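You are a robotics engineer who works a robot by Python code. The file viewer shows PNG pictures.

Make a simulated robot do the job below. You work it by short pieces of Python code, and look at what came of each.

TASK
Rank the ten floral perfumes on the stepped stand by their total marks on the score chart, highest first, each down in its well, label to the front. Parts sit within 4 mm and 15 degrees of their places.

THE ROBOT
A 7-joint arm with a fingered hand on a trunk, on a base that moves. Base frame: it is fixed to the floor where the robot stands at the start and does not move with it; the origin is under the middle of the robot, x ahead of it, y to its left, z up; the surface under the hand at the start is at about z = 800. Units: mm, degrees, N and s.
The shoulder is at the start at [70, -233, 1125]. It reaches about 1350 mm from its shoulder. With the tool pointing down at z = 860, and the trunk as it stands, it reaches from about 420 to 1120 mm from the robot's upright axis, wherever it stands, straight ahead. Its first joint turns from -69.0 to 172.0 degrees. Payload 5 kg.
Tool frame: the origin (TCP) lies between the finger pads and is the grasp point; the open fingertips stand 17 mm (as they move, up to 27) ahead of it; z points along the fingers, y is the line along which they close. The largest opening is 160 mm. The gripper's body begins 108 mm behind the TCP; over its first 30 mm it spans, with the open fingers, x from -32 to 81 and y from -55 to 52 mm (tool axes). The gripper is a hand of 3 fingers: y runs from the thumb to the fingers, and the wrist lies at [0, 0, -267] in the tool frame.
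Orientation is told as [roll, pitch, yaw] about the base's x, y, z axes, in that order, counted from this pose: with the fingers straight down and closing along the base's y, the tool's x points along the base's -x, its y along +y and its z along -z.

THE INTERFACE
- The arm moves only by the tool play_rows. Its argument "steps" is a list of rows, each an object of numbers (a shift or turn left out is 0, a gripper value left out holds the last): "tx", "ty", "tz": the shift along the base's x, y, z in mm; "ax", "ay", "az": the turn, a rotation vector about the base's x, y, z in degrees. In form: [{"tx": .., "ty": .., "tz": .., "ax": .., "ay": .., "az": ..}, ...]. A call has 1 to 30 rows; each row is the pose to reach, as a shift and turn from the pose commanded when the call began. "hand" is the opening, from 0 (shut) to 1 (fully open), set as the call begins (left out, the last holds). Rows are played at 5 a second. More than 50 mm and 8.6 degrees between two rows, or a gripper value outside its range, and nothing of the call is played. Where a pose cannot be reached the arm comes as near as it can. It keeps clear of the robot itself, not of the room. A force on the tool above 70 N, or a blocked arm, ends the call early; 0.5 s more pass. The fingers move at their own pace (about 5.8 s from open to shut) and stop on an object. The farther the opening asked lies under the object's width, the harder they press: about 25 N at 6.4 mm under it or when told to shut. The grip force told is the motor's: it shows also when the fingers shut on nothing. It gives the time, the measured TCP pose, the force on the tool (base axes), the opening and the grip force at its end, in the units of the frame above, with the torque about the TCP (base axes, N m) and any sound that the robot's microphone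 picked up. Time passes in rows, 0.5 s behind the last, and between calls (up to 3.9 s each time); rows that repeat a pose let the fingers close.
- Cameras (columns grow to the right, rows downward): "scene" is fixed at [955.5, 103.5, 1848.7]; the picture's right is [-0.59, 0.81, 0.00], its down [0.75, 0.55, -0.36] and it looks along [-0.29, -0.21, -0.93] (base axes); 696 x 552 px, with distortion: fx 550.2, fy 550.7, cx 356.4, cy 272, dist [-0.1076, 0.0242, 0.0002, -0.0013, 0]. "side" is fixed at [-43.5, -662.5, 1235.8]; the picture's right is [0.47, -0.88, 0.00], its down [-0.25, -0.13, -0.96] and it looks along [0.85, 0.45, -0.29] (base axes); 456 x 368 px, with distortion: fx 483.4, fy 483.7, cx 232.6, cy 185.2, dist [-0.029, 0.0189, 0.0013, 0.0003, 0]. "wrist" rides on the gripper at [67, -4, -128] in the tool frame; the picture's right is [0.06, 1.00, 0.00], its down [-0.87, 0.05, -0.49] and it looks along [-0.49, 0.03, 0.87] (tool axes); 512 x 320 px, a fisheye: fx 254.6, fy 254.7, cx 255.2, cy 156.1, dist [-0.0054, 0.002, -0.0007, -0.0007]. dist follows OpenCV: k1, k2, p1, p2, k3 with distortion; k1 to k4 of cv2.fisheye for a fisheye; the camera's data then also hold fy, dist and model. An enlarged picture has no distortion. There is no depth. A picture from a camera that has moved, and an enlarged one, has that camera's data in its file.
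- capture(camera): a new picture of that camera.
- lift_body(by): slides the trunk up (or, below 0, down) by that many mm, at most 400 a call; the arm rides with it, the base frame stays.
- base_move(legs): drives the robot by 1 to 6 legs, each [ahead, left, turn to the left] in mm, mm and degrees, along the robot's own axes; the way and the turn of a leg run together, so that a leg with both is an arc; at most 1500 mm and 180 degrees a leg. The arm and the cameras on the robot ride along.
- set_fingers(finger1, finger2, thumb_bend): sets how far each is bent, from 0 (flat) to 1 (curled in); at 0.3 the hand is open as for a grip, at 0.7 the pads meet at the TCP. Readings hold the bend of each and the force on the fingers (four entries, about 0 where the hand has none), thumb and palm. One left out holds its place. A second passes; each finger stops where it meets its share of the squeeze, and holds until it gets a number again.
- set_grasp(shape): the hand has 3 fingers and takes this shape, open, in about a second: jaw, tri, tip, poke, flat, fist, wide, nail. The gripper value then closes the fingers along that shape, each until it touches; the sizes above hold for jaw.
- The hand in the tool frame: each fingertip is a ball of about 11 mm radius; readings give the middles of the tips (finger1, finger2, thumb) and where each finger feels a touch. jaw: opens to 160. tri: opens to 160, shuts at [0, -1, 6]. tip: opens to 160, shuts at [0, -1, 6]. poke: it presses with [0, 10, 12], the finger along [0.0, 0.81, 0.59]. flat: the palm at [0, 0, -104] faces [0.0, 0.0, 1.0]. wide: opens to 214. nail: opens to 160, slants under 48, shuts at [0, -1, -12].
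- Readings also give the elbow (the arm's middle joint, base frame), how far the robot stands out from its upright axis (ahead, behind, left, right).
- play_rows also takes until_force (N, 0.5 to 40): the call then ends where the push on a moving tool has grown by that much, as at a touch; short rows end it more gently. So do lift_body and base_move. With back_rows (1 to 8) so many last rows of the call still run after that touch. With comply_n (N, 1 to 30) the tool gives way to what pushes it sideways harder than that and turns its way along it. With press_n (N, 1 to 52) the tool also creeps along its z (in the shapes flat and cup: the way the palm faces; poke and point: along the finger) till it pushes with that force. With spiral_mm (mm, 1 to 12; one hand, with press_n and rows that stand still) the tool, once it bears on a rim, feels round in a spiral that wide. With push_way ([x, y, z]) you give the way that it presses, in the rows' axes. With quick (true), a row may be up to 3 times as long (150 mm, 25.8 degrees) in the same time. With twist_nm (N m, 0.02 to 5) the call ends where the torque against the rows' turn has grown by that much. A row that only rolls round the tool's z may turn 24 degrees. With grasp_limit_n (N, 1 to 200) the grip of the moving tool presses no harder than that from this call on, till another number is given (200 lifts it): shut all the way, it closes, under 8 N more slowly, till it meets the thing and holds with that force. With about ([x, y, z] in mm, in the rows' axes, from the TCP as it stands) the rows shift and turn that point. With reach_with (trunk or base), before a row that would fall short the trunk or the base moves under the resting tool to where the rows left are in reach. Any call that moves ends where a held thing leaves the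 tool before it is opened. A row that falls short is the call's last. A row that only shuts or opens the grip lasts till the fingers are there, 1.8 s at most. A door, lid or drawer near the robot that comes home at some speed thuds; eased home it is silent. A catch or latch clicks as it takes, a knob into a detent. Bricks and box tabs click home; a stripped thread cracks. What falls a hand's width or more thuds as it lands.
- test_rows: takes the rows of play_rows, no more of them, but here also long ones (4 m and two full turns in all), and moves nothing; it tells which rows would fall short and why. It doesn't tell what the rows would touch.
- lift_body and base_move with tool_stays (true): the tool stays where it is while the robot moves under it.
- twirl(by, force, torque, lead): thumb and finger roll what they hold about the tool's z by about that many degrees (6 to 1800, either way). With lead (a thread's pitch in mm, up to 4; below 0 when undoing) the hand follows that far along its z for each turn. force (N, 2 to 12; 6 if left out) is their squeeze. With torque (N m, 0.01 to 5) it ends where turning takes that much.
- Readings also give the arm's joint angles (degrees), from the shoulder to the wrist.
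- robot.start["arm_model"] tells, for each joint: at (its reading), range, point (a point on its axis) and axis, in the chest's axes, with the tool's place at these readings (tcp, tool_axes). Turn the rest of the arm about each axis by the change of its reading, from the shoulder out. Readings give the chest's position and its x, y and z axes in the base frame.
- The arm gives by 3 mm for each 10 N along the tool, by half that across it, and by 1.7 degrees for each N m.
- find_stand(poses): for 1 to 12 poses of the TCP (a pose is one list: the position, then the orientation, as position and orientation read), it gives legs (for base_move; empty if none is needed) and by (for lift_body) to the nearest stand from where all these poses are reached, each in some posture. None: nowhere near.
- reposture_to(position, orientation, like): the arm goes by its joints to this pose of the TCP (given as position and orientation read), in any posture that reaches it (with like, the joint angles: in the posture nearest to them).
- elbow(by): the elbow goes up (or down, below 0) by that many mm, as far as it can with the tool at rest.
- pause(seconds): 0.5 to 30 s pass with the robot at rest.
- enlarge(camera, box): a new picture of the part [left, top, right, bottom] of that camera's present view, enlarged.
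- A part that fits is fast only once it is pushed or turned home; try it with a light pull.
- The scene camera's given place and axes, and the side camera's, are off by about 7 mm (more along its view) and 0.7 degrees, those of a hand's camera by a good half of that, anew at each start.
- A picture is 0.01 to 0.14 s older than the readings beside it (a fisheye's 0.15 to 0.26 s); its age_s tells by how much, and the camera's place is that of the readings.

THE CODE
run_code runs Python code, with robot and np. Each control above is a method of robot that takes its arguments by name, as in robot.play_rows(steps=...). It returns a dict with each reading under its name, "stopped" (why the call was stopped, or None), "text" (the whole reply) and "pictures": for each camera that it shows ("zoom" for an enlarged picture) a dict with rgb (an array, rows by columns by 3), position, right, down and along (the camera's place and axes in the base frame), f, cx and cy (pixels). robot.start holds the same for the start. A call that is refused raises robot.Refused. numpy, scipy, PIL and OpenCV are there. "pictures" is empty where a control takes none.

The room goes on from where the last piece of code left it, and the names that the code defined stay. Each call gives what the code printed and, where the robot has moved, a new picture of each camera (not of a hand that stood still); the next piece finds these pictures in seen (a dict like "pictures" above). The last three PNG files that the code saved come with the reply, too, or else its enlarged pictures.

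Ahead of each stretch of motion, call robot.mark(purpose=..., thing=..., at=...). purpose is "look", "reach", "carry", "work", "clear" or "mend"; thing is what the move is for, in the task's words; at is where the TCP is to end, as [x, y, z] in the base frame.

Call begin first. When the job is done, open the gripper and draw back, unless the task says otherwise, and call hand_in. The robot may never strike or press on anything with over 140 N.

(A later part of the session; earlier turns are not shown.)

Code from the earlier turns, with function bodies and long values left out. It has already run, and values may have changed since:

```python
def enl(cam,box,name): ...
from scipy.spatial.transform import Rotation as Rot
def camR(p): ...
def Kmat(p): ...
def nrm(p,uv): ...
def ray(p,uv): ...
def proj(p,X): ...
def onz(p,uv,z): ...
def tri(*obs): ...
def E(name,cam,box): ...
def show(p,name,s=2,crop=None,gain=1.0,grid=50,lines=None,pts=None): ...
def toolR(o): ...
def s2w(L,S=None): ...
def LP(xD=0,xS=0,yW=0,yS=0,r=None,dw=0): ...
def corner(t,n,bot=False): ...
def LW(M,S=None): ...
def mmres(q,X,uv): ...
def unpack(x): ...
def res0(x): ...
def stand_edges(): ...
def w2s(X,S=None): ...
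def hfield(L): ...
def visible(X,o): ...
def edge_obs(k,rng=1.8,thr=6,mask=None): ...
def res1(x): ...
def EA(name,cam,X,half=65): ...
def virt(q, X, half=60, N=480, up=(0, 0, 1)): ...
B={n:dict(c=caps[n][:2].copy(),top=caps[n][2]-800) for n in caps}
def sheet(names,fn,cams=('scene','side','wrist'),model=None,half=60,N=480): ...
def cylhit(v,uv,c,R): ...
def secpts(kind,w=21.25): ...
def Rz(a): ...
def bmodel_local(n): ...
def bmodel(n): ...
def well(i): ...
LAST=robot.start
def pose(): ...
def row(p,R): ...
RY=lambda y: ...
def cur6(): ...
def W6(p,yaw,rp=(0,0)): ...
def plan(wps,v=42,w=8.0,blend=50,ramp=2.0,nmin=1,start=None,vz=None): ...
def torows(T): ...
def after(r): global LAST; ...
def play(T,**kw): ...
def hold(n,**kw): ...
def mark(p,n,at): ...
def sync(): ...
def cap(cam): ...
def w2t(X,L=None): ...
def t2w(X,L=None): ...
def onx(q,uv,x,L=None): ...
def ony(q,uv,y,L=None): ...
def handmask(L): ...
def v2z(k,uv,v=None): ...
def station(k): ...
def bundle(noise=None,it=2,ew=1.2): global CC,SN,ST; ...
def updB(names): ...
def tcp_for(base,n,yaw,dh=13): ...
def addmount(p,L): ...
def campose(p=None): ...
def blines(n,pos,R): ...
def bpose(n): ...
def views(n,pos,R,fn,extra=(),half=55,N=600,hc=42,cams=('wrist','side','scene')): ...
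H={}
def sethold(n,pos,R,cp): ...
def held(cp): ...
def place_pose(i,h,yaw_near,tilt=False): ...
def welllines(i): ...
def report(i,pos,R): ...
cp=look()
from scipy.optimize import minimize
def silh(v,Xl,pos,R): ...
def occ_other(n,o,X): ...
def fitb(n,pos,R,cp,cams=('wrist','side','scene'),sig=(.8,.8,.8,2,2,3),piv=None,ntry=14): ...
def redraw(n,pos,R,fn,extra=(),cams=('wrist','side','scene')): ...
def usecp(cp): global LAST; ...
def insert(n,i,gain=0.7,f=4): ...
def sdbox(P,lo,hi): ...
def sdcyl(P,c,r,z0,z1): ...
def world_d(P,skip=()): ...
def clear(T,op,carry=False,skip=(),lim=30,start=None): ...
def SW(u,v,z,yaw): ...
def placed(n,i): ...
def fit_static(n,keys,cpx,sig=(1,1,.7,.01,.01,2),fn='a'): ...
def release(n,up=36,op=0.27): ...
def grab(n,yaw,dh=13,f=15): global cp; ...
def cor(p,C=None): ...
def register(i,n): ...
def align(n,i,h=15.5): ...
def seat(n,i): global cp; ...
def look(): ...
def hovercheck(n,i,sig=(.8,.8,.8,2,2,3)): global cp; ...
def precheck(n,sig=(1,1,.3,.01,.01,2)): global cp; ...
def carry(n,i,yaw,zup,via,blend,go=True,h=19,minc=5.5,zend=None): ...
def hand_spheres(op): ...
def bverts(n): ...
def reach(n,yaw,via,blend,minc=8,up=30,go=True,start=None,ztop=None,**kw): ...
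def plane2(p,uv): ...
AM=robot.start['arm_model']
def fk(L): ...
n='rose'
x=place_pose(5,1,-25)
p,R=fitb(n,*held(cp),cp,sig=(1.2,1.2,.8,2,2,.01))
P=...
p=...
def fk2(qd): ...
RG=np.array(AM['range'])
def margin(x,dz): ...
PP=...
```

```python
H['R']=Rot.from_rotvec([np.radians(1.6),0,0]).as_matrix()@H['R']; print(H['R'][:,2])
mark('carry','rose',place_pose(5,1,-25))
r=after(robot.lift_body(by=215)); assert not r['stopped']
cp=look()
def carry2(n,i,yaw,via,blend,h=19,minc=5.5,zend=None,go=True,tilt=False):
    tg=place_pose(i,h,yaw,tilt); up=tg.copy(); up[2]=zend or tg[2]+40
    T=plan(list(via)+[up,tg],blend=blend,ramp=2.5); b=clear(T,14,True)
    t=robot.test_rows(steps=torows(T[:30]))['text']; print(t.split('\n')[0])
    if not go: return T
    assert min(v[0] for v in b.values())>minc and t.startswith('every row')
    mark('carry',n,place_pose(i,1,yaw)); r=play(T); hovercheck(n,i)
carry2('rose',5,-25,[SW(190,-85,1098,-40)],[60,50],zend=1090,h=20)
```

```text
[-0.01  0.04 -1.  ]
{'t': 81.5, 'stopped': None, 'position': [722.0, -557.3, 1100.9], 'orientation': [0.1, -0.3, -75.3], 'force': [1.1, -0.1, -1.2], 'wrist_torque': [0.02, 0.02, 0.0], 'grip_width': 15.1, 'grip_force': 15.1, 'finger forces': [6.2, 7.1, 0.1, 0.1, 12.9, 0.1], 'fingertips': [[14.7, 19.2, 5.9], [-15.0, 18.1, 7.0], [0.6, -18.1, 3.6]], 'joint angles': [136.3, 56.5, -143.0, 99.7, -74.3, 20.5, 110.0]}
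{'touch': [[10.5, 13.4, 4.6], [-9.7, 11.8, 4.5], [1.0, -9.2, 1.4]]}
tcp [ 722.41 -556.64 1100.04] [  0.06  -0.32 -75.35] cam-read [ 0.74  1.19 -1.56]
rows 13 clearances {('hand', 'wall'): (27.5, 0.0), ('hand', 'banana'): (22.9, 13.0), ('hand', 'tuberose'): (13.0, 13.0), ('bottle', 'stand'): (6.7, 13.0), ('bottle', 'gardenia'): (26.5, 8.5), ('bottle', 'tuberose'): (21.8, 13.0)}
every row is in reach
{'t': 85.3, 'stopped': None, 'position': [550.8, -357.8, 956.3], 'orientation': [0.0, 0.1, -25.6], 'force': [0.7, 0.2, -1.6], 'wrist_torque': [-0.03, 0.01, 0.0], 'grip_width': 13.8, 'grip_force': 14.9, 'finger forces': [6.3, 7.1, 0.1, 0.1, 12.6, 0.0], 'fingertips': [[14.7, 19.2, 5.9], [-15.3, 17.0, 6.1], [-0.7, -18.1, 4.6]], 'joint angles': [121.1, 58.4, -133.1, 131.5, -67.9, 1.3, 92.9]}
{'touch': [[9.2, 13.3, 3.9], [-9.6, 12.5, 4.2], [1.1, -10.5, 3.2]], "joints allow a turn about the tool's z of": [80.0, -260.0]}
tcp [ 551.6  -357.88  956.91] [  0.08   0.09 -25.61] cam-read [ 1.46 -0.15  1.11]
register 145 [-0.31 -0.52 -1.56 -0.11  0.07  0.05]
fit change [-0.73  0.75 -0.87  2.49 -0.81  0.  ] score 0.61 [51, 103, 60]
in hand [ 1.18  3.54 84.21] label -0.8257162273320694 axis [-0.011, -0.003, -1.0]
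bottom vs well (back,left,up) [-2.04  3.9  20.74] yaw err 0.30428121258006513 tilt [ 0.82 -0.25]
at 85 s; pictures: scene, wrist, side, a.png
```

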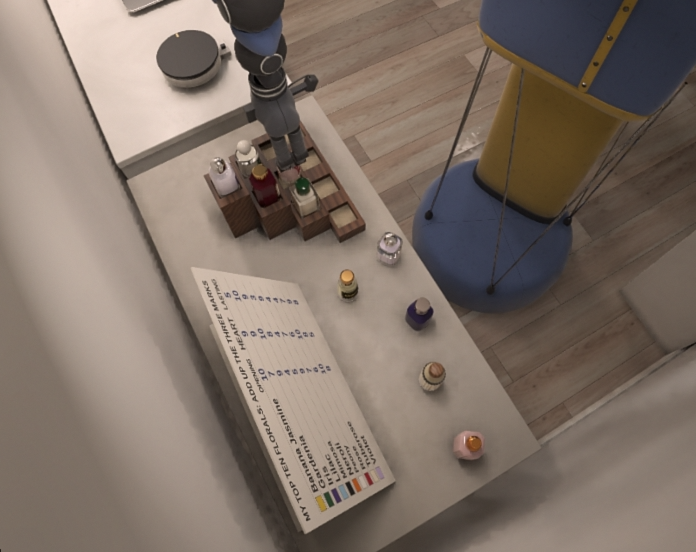

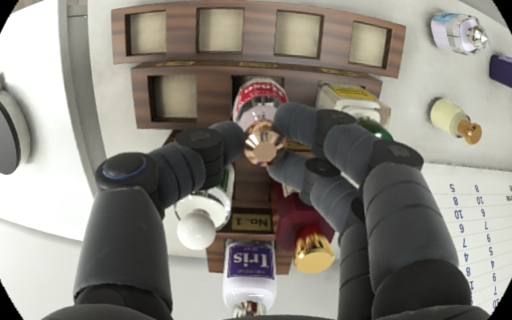

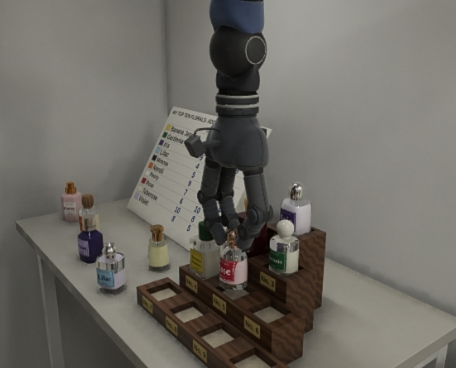

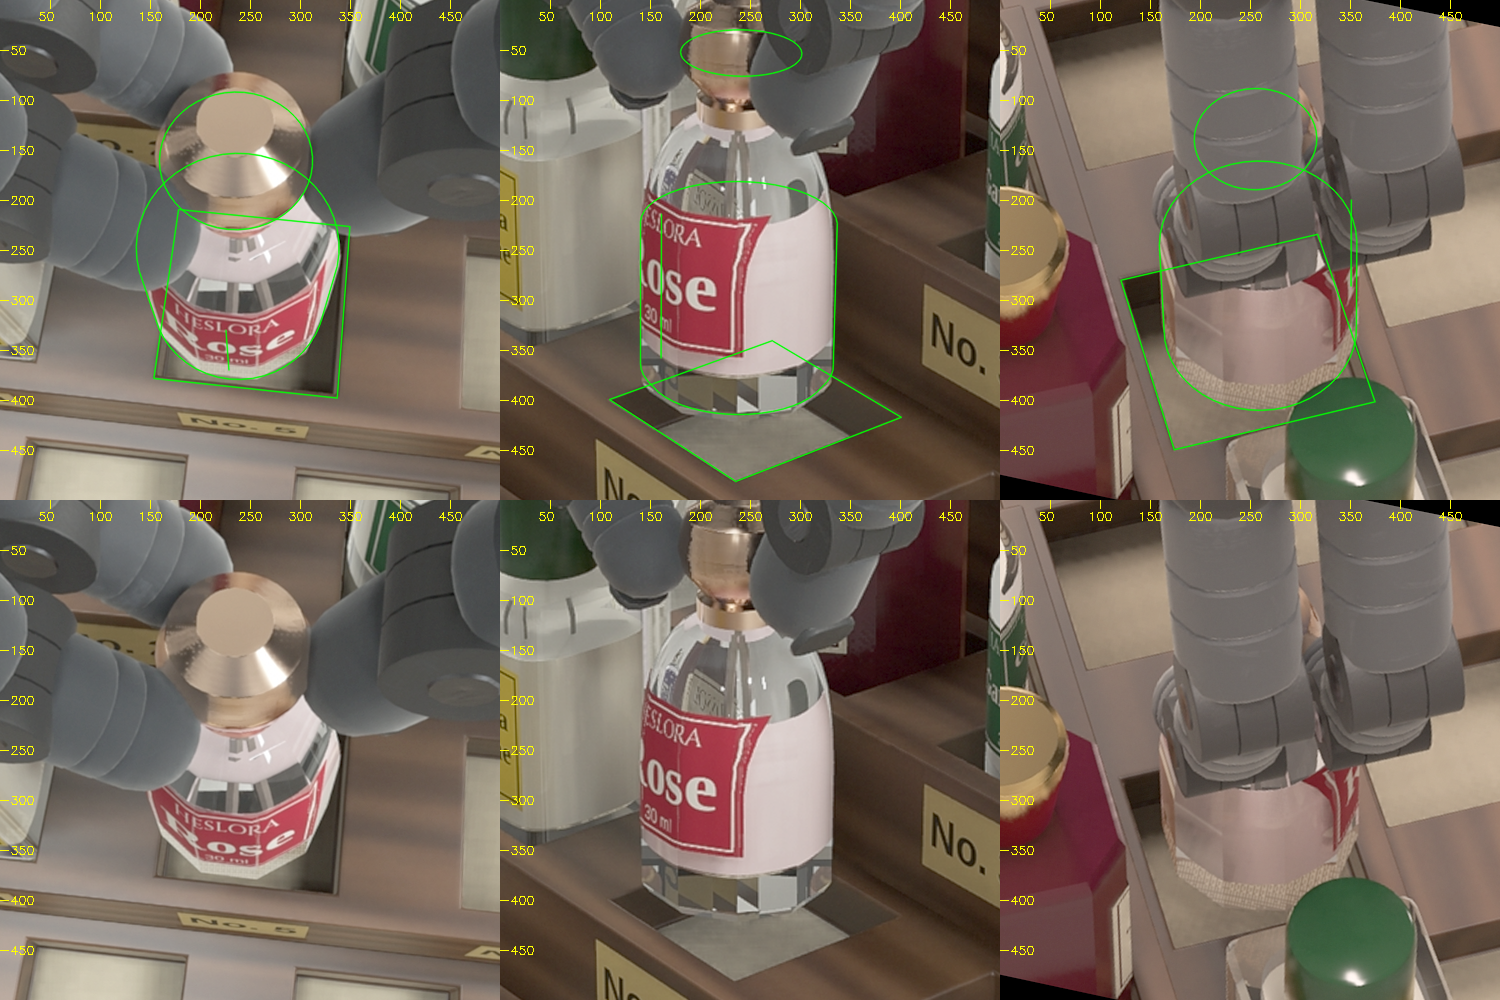

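```python
e=align('rose',5)
if e<1.8: seat('rose',5)
```

```text
{'t': 86.4, 'stopped': None, 'position': [550.6, -362.5, 952.7], 'orientation': [-0.3, -0.5, -26.1], 'force': [-0.4, -0.3, -2.0], 'wrist_torque': [0.0, 0.0, 0.0], 'grip_width': 13.5, 'grip_force': 14.4, 'finger forces': [6.5, 7.6, 0.0, 0.0, 13.3, 0.1], 'fingertips': [[14.7, 19.2, 5.9], [-15.3, 17.0, 6.1], [-0.7, -18.1, 4.6]], 'joint angles': [117.9, 59.7, -129.6, 131.6, -70.4, -0.3, 93.3]}
{'touch': [[9.5, 13.1, 3.9], [-9.9, 12.7, 4.1], [0.3, -8.8, 3.6]], "joints allow a turn about the tool's z of": [80.0, -260.0]}
tcp [ 550.4  -361.64  952.53] [ -0.32  -0.55 -26.11] cam-read [-0.37  1.56 -0.31]
register 170 [-0.53  0.17 -1.38  0.05  0.06  0.05]
fit change [-0.21  0.42 -0.46  0.13 -0.1   0.  ] score 0.63 [51, 103, 64]
in hand [ 1.5   4.04 84.67] label -0.8254155911910596 axis [-0.011, -0.006, -1.0]
bottom vs well (back,left,up) [-0.66  0.   15.59] yaw err -0.21060068603378568 tilt [-0.04  0.07]
{'t': 88.2, 'stopped': "stopped in row 7: the force on the tool changed by as much as was asked; the commanded pose now lies on the row's line, as far along as the tool got", 'position': [552.7, -362.4, 937.5], 'orientation': [-0.3, -0.5, -26.1], 'force': [-0.3, 0.8, -0.6], 'wrist_torque': [-0.03, -0.01, -0.02], 'grip_width': 14.0, 'grip_force': 15.3, 'finger forces': [7.9, 8.0, 0.1, 0.0, 12.8, 0.0], 'fingertips': [[15.4, 18.4, 6.4], [-15.3, 17.0, 6.1], [-0.7, -18.1, 4.6]], 'joint angles': [116.3, 59.6, -129.6, 131.0, -69.7, -1.6, 92.9]}
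{'touch': [[10.3, 13.2, 3.6], [-9.9, 11.1, 3.9], [1.3, -8.7, 3.0]], "joints allow a turn about the tool's z of": [80.0, -260.0], 'stopped in row 7': "the force on the tool changed by as much as was asked; the commanded pose now lies on the row's line, as far along as the tool got"}
bottom above floor -0.6345398077569371
tcp [ 552.27 -361.8   937.94] [ -0.32  -0.49 -26.12] cam-read [-0.79  1.09  0.81]
bottom vs well (back,left,up) [ 1.72  0.93 -0.19] yaw err -0.21851556223526813 tilt [ 0.12 -0.02]
at 88 s; pictures: scene, wrist, side, a.png, b.png
```

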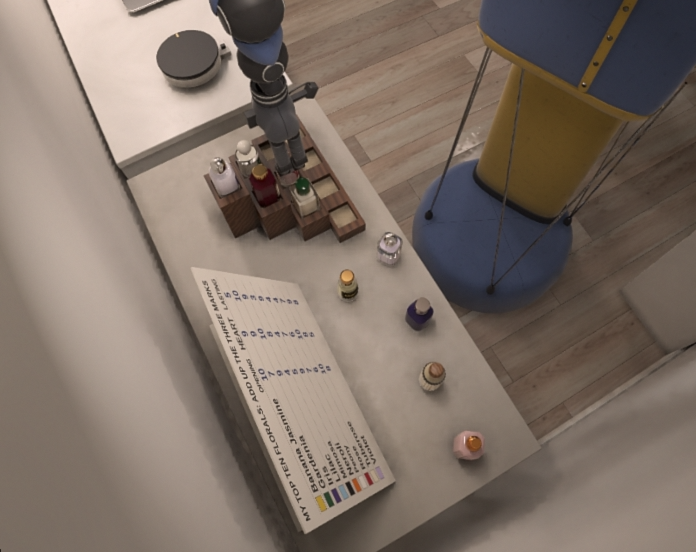

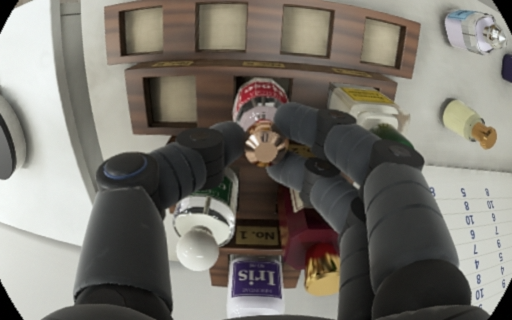

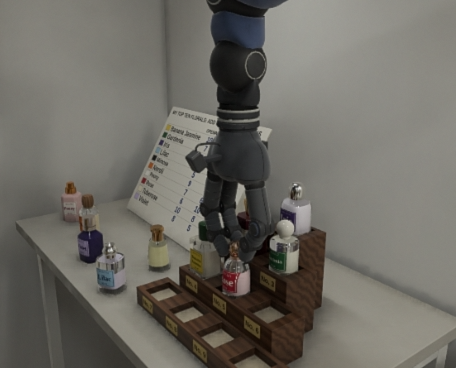

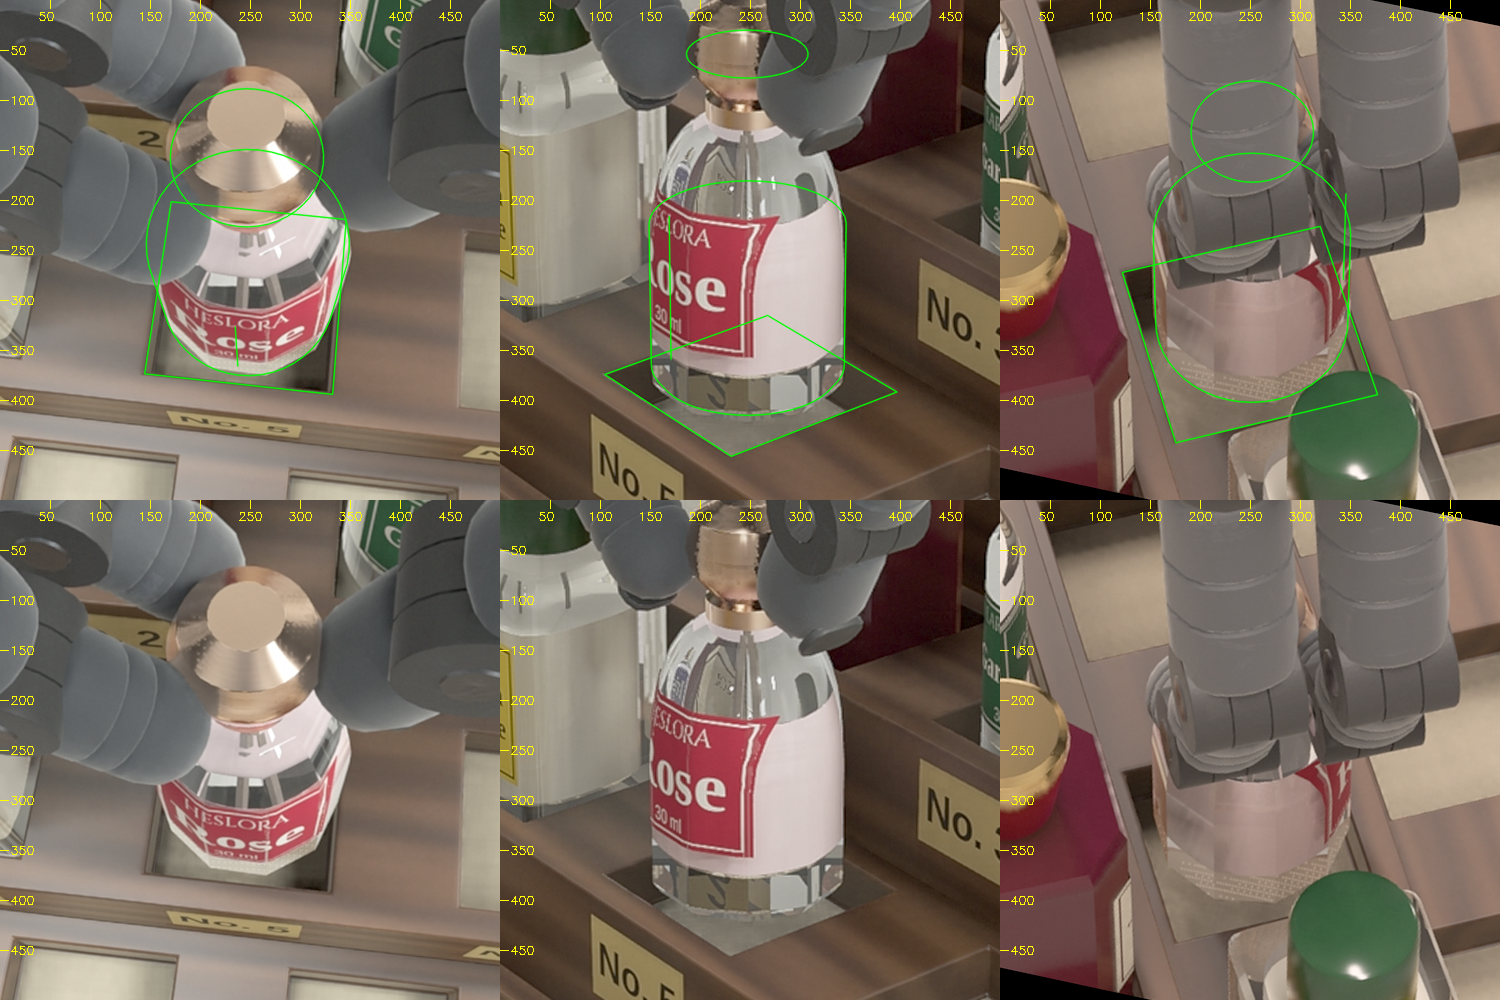

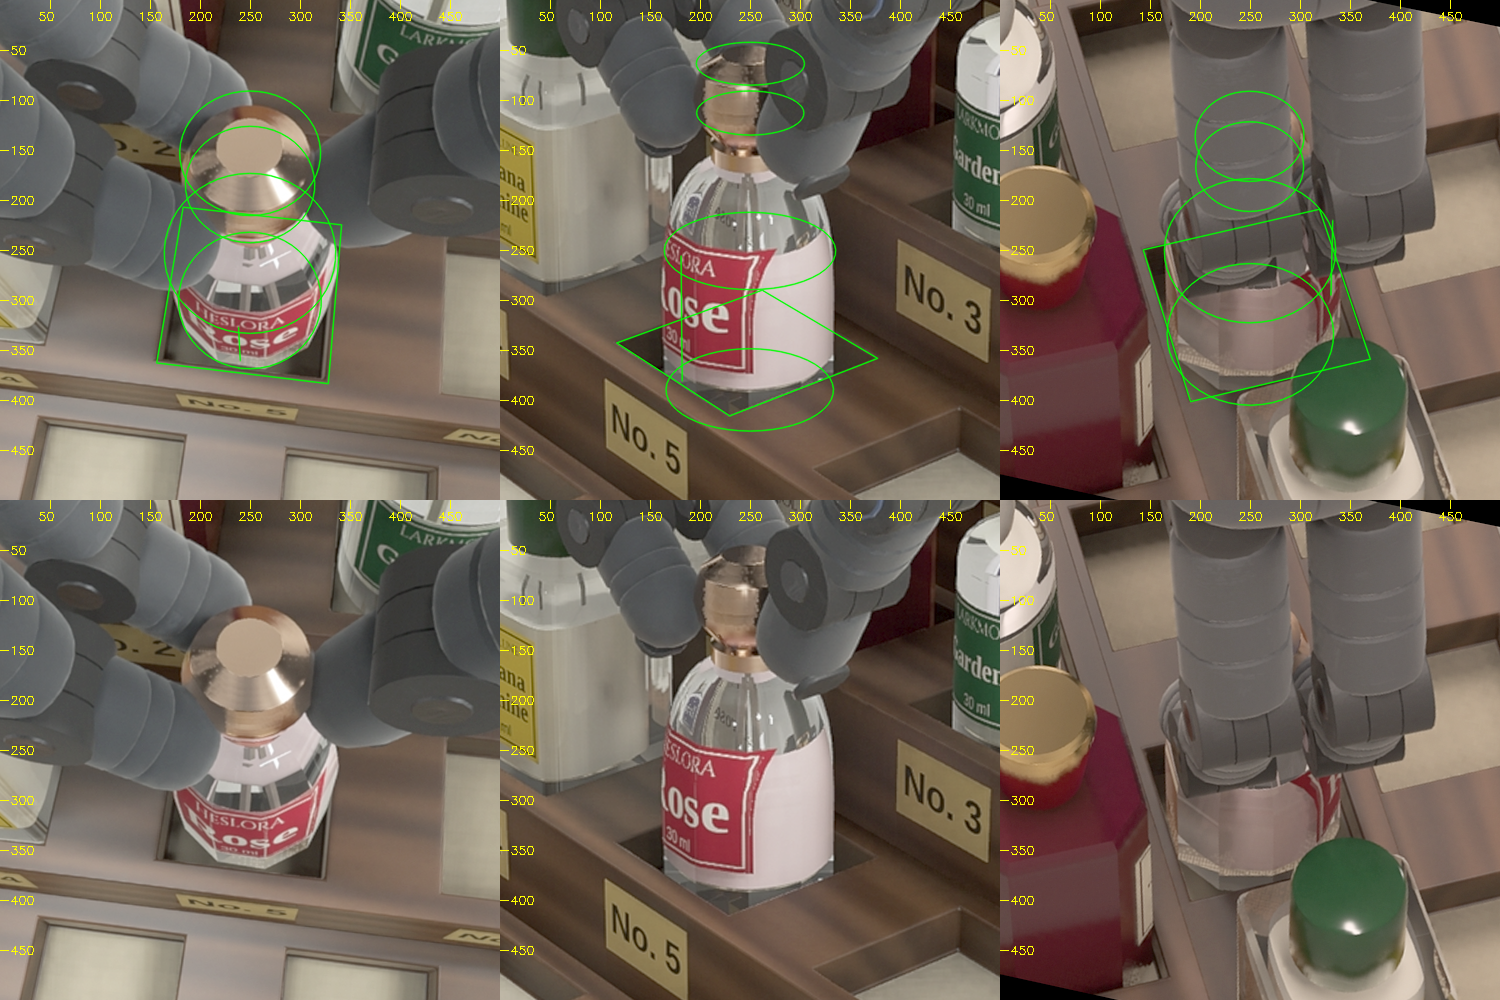

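```python
placed('rose',5); release('rose',up=40,op=0.22)
pp,ll=reach('violet',-12,[SW(55,25,1010,-24)],[30,45])
```

```text
{'t': 90.6, 'stopped': None, 'position': [551.0, -361.8, 979.3], 'orientation': [-0.3, -0.5, -26.1], 'force': [-0.9, -0.7, -0.4], 'wrist_torque': [-0.01, -0.01, 0.02], 'grip_width': 34.2, 'grip_force': 0.1, 'finger forces': [0.0, 0.0, 0.0, 0.1, 0.0, 0.0], 'fingertips': [[15.0, 28.0, 5.6], [-14.7, 27.8, 6.9], [-0.4, -30.3, 4.4]], 'joint angles': [119.6, 60.4, -127.3, 132.2, -72.9, 2.3, 93.6]}
{"joints allow a turn about the tool's z of": [80.0, -260.0]}
rows 14 clearances {('hand', 'violet'): (13.7, 14.0), ('hand', 'rose'): (21.6, 0.0), ('hand', 'tuberose'): (14.6, 0.0)}
{'t': 93.9, 'stopped': None, 'position': [630.2, 17.0, 916.5], 'orientation': [0.0, -0.3, -11.6], 'force': [-0.5, 0.8, 0.5], 'wrist_torque': [-0.04, -0.02, 0.02], 'grip_width': 42.0, 'grip_force': 0.0, 'finger forces': [0.0, 0.0, 0.0, 0.0, 0.1, 0.0], 'fingertips': [[14.9, 32.1, 6.2], [-15.3, 32.1, 7.1], [-0.4, -34.4, 4.4]], 'joint angles': [105.5, 16.5, -117.7, 114.8, -63.2, 3.6, 107.2]}
{"joints allow a turn about the tool's z of": [70.0, -290.0]}
tcp [630.27  17.79 915.29] [  0.03  -0.29 -11.58] cam-read [ 0.13  1.43 -2.21]
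fit change [ 1.03 -0.06  0.    0.   -0.    0.05] score 0.6 [52]
violet [633.24  20.   799.8 ] 168.0537881242833 cap in tool [-2.29  2.75 36.5 ]
at 94 s; pictures: scene, wrist, side, a.png
```

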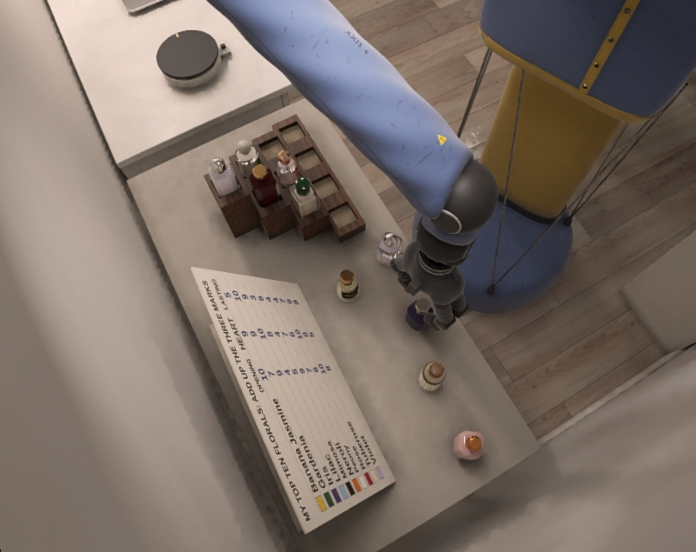

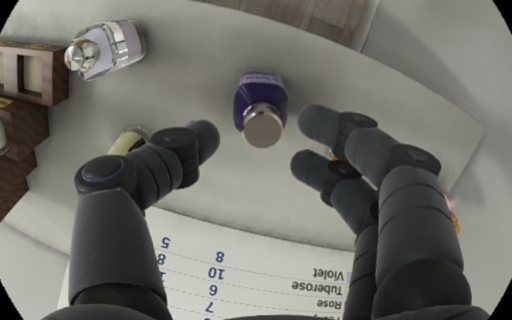

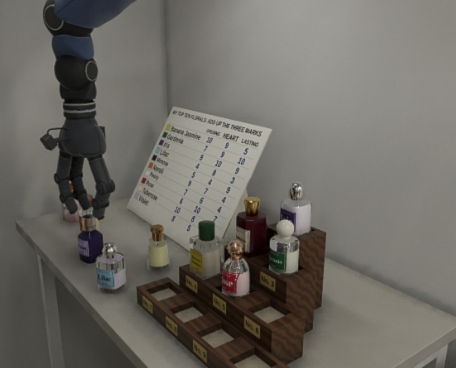

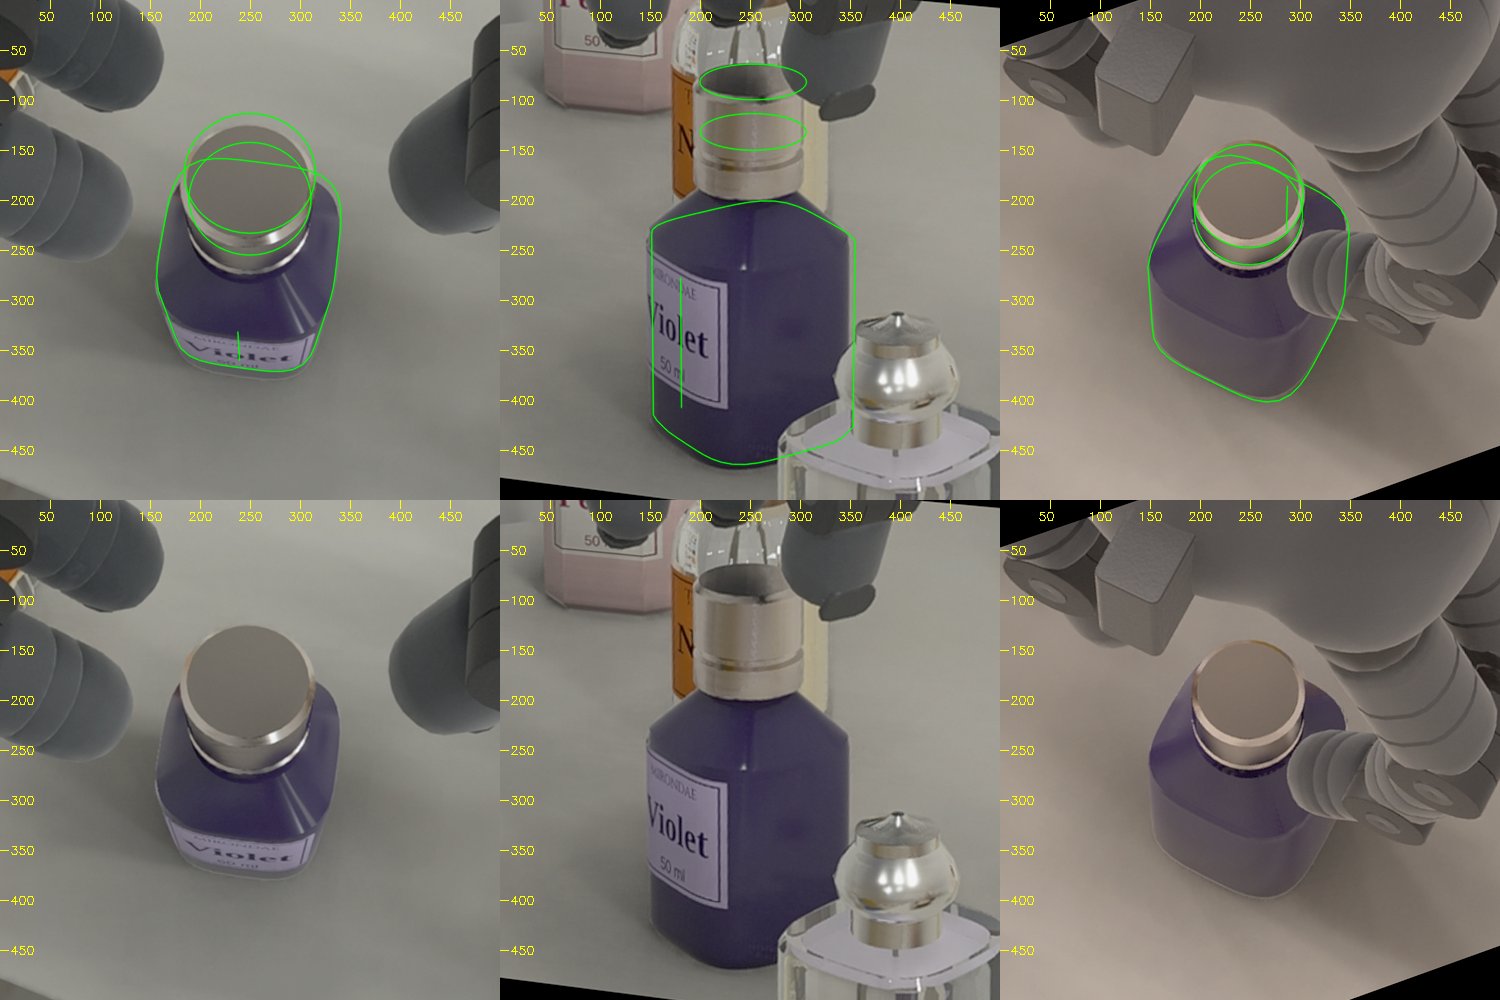

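```python
n='violet'; B[n].update(c=np.array([631.3,20.4]),lab=168)
grab(n,-12,dh=13)
views(n,*held(cp),'a',N=500)
T=carry(n,6,-25,1015,[SW(5,-60,1005,-25)],[70,60,25],go=False,zend=1000)
```

```text
{'t': 95.0, 'stopped': None, 'position': [632.8, 18.5, 884.9], 'orientation': [0.1, 0.0, -12.4], 'force': [0.6, -1.1, -0.1], 'wrist_torque': [0.0, 0.04, 0.0], 'grip_width': 42.0, 'grip_force': 0.0, 'finger forces': [0.1, 0.1, 0.0, 0.1, 0.1, 0.1], 'fingertips': [[14.9, 32.1, 6.2], [-15.3, 32.1, 7.1], [-0.4, -34.4, 4.4]], 'joint angles': [103.3, 16.0, -119.1, 113.4, -61.9, 1.8, 107.0]}
{"joints allow a turn about the tool's z of": [70.0, -280.0]}
{'t': 97.2, 'stopped': None, 'position': [633.2, 18.2, 884.7], 'orientation': [0.1, -0.1, -12.4], 'force': [-0.7, -0.4, 0.8], 'wrist_torque': [-0.01, -0.02, 0.0], 'grip_width': 15.1, 'grip_force': 12.4, 'finger forces': [5.2, 5.8, 0.1, 0.0, 11.5, 0.0], 'fingertips': [[15.0, 19.1, 5.2], [-15.4, 17.0, 6.1], [-0.2, -19.7, 4.9]], 'joint angles': [103.3, 16.0, -119.2, 113.4, -61.9, 1.7, 106.9]}
{'mean force': [-0.21, -0.19, 0.01], 'touch': [[9.7, 12.8, 5.3], [-9.1, 10.5, 6.1], [1.6, -9.8, 5.3]], "joints allow a turn about the tool's z of": [70.0, -280.0]}
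tcp [632.66  18.27 884.56] [  0.15  -0.07 -12.33] cam-read [-0.98  0.13 -0.25]
in hand [ 1.9   1.57 84.76] label -0.3336907607005078 axis [-0.001, 0.003, -1.0]
rows 18 clearances {('hand', 'gardenia'): (15.6, 18.0), ('hand', 'rose'): (27.3, 18.0), ('bottle', 'stand'): (6.6, 18.0), ('bottle', 'gardenia'): (27.1, 17.0)}
every row is in reach
at 97 s; pictures: scene, wrist, side, a.png
```

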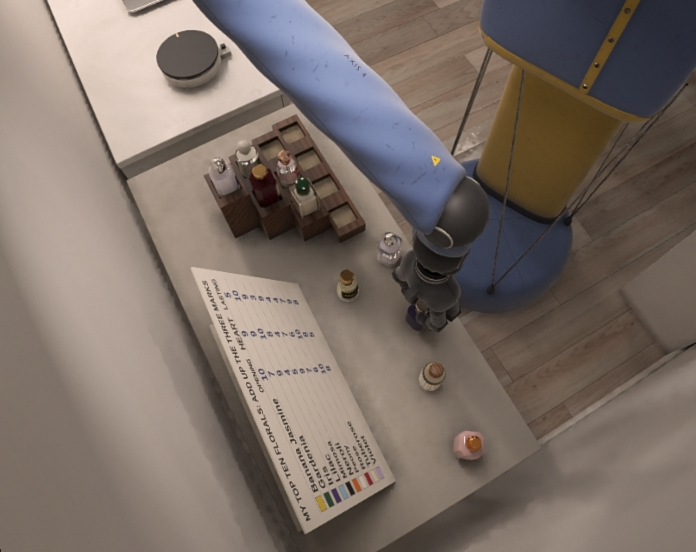

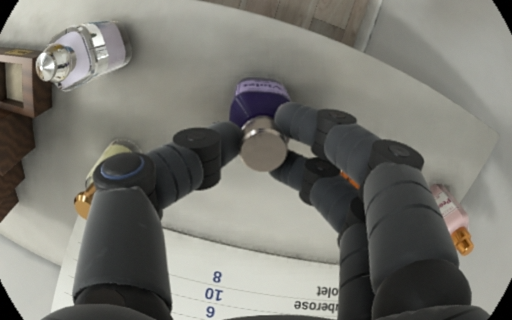

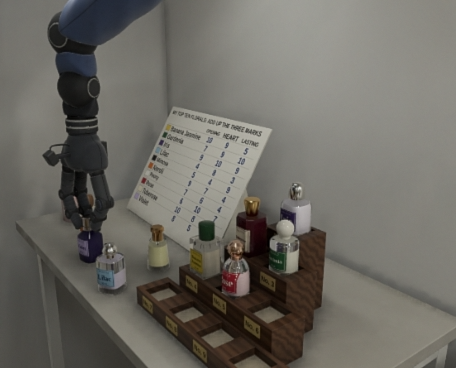

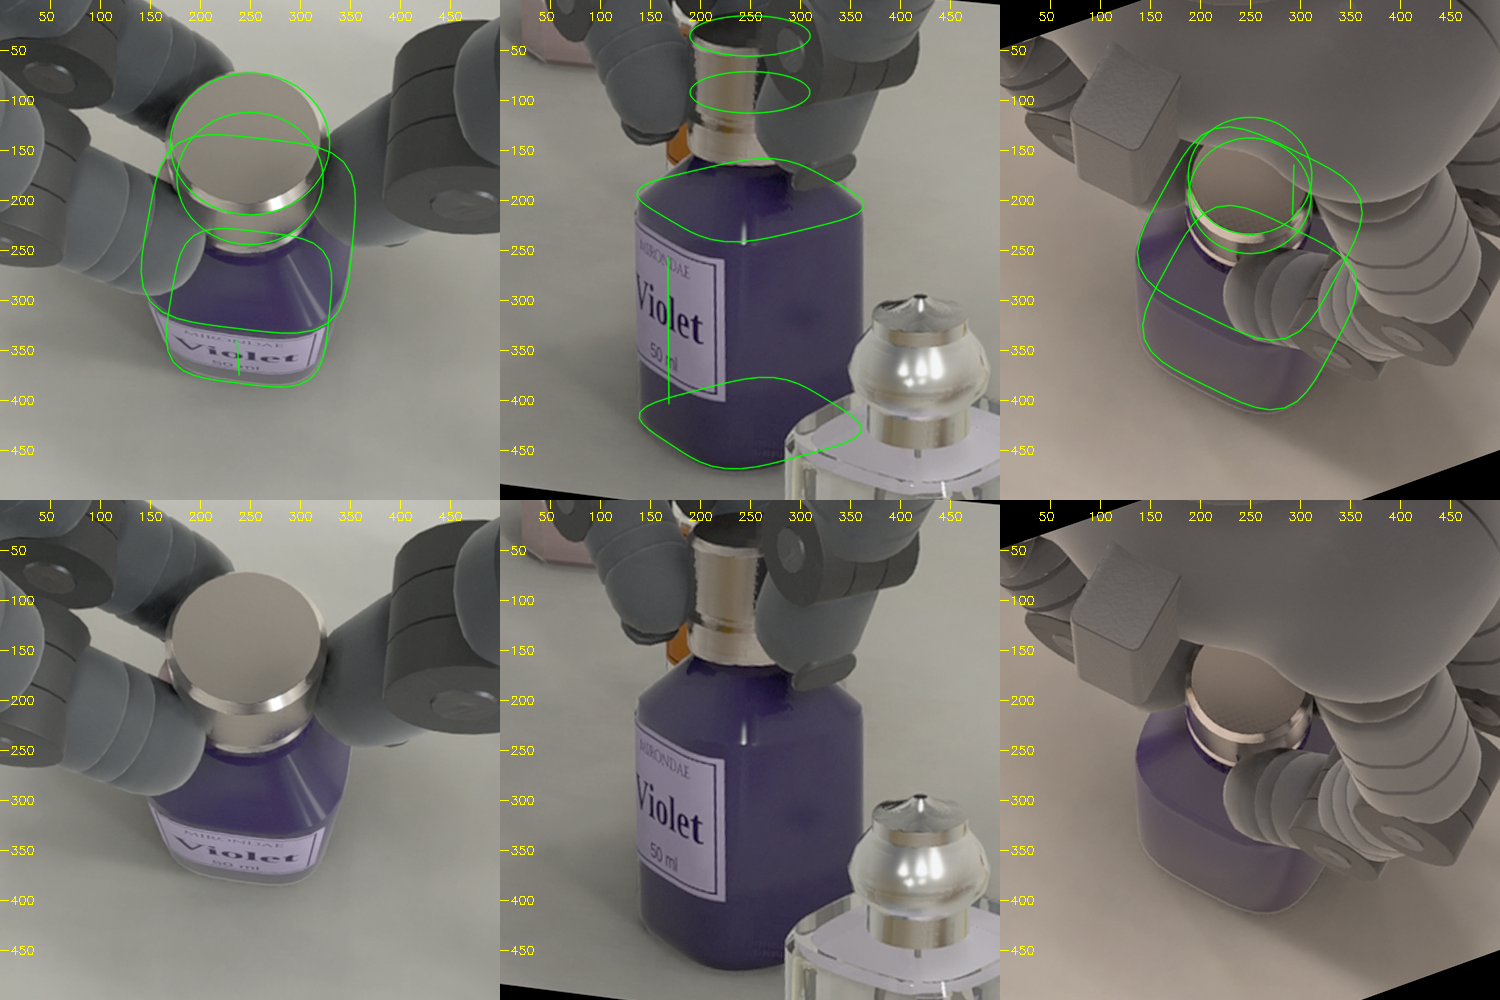

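```python
carry(n,6,-25,1015,[SW(20,-60,1005,-25)],[70,60,25],zend=1000)
```

```text
rows 18 clearances {('hand', 'gardenia'): (15.6, 18.0), ('hand', 'rose'): (27.3, 18.0), ('bottle', 'stand'): (6.6, 18.0), ('bottle', 'gardenia'): (27.1, 17.0), ('bottle', 'rose'): (29.9, 14.5)}
every row is in reach
{'t': 101.8, 'stopped': None, 'position': [516.7, -431.8, 957.1], 'orientation': [-0.2, 0.2, -25.1], 'force': [-0.2, 0.6, -1.7], 'wrist_torque': [-0.01, -0.01, -0.04], 'grip_width': 15.6, 'grip_force': 15.5, 'finger forces': [6.9, 7.3, 0.0, 0.0, 13.9, 0.0], 'fingertips': [[15.0, 19.1, 5.2], [-14.6, 16.9, 6.4], [-0.4, -19.1, 4.7]], 'joint angles': [121.3, 70.3, -130.6, 132.4, -75.7, 0.1, 83.5]}
{'touch': [[10.3, 13.3, 6.2], [-8.1, 11.0, 5.8], [2.2, -9.7, 5.6]], "joints allow a turn about the tool's z of": [90.0, -250.0]}
tcp [ 516.75 -431.18  956.93] [ -0.21   0.23 -25.07] cam-read [ 0.08  1.12 -0.32]
register 144 [-0.67 -0.03 -1.03 -0.05  0.2  -0.02]
fit change [-0.32  0.44 -1.34 -1.12 -0.05 -0.84] score 0.65 [56, 131, 73]
in hand [ 1.68  0.48 86.09] label 0.5096215046805109 axis [0.007, 0.02, -1.0]
bottom vs well (back,left,up) [-3.18 -2.64 18.1 ] yaw err -0.5994128447583194 tilt [-0.14  1.52]
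at 102 s; pictures: scene, wrist, side, a.png
```

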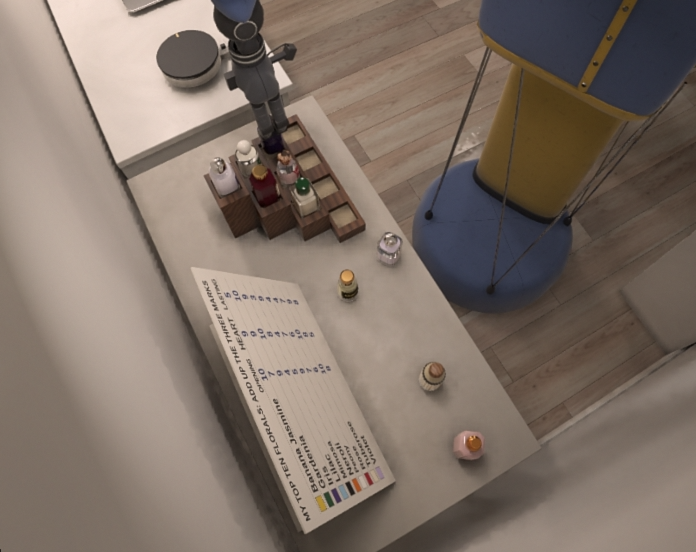

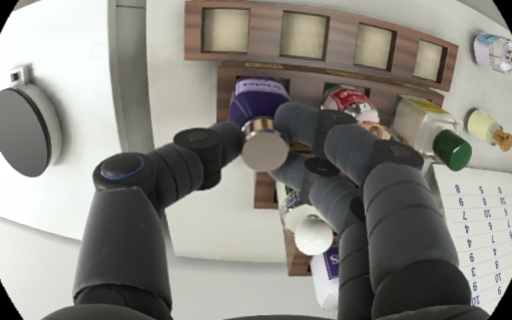

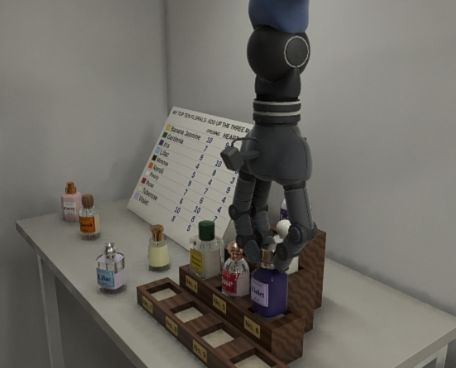

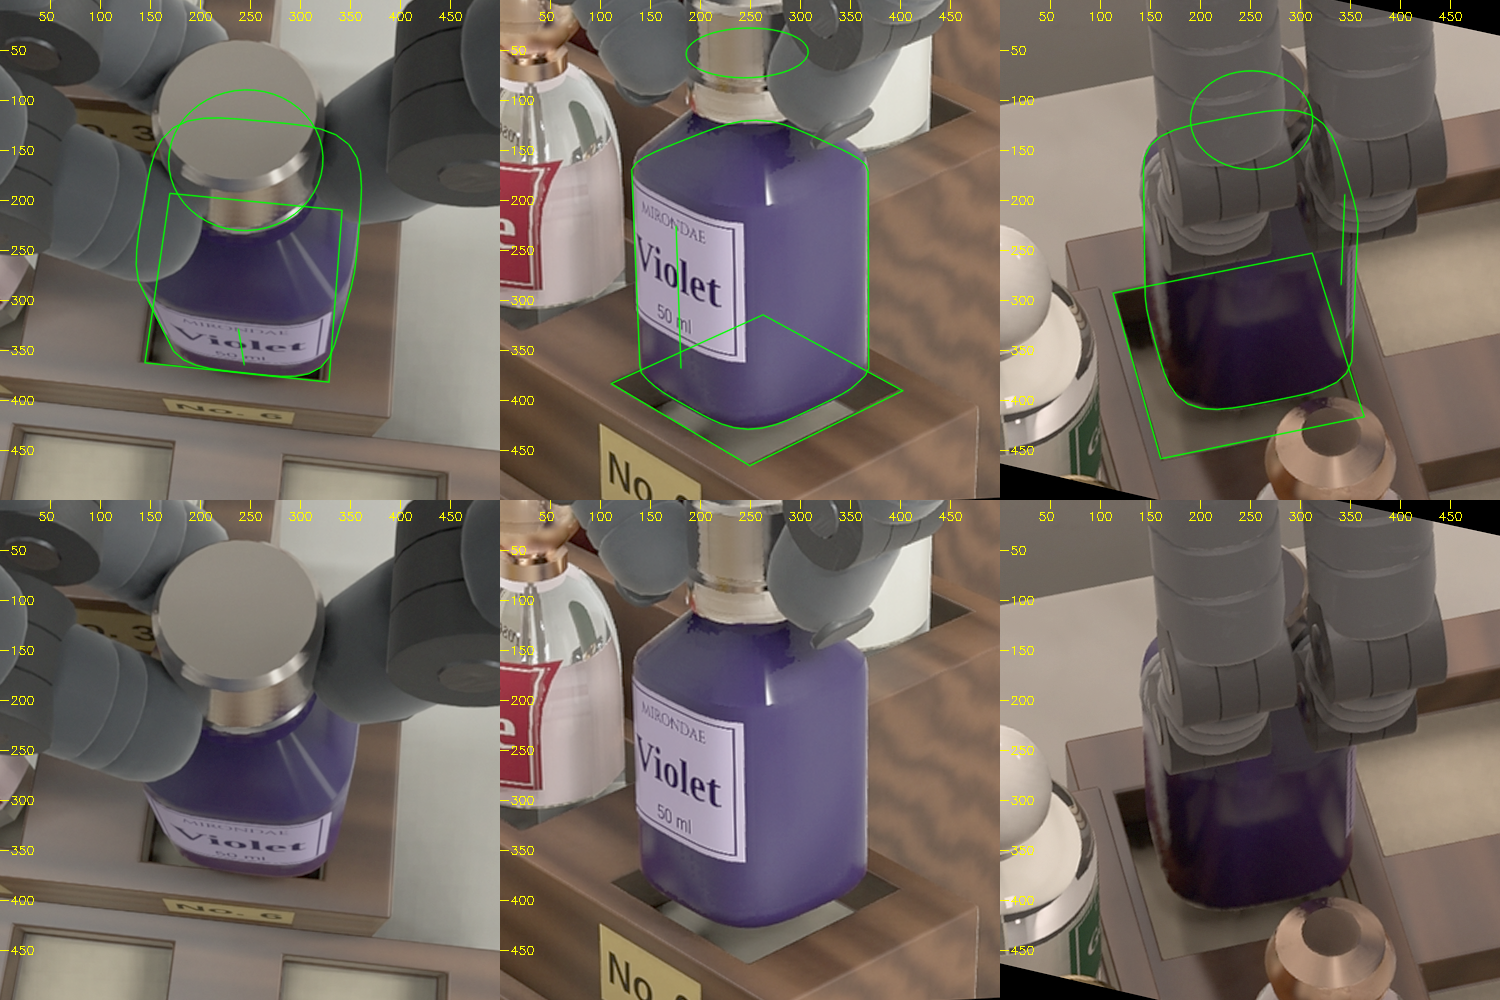

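```python
def insert(n,i,gain=0.7,f=4):
    c0=cur6(); p,R=held(cp); w=well(i); d=(w-p); d[:2]*=gain; d[0]-=0.45
    a=c0.copy(); a[:2]+=d[:2]; a[2]+=min(-0.5,d[2]+14); b=a.copy(); b[2]=c0[2]+d[2]-2.5
    mark('carry',n,c0[:3]+d)
    r=play(plan([a,b],v=3.5,ramp=1.5,blend=1),until_force=f)
    print('bottom above floor',t2w(H['p'])[2]-w[2]); return r
e=align('violet',6)
if e<1.8: seat('violet',6)
```

```text
{'t': 102.7, 'stopped': None, 'position': [521.7, -433.9, 954.4], 'orientation': [1.3, 0.2, -24.9], 'force': [0.2, 0.7, -1.1], 'wrist_torque': [0.01, 0.01, 0.01], 'grip_width': 15.6, 'grip_force': 15.2, 'finger forces': [6.9, 7.4, 0.0, 0.1, 14.0, 0.1], 'fingertips': [[15.0, 19.1, 5.2], [-14.6, 16.9, 6.4], [-0.4, -19.1, 4.7]], 'joint angles': [121.1, 71.6, -130.5, 131.7, -74.8, 0.1, 81.6]}
{'touch': [[9.5, 13.1, 6.8], [-9.0, 11.5, 6.4], [1.1, -10.3, 4.2]], "joints allow a turn about the tool's z of": [90.0, -250.0]}
tcp [ 521.28 -433.65  954.24] [  1.32   0.23 -24.89] cam-read [-0.77  0.46 -0.29]
register 133 [-0.13 -0.36 -0.22 -0.02  0.02  0.15]
fit change [ 0.26  0.02  1.   -0.19  0.26 -0.23] score 0.65 [57, 131, 73]
in hand [ 1.68  0.24 85.08] label 0.7473990478361215 axis [0.005, 0.025, -1.0]
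bottom vs well (back,left,up) [ 1.88 -0.25 15.62] yaw err -0.4328642793261679 tilt [-0.    0.18]
at 103 s; pictures: scene, wrist, side, a.png
```

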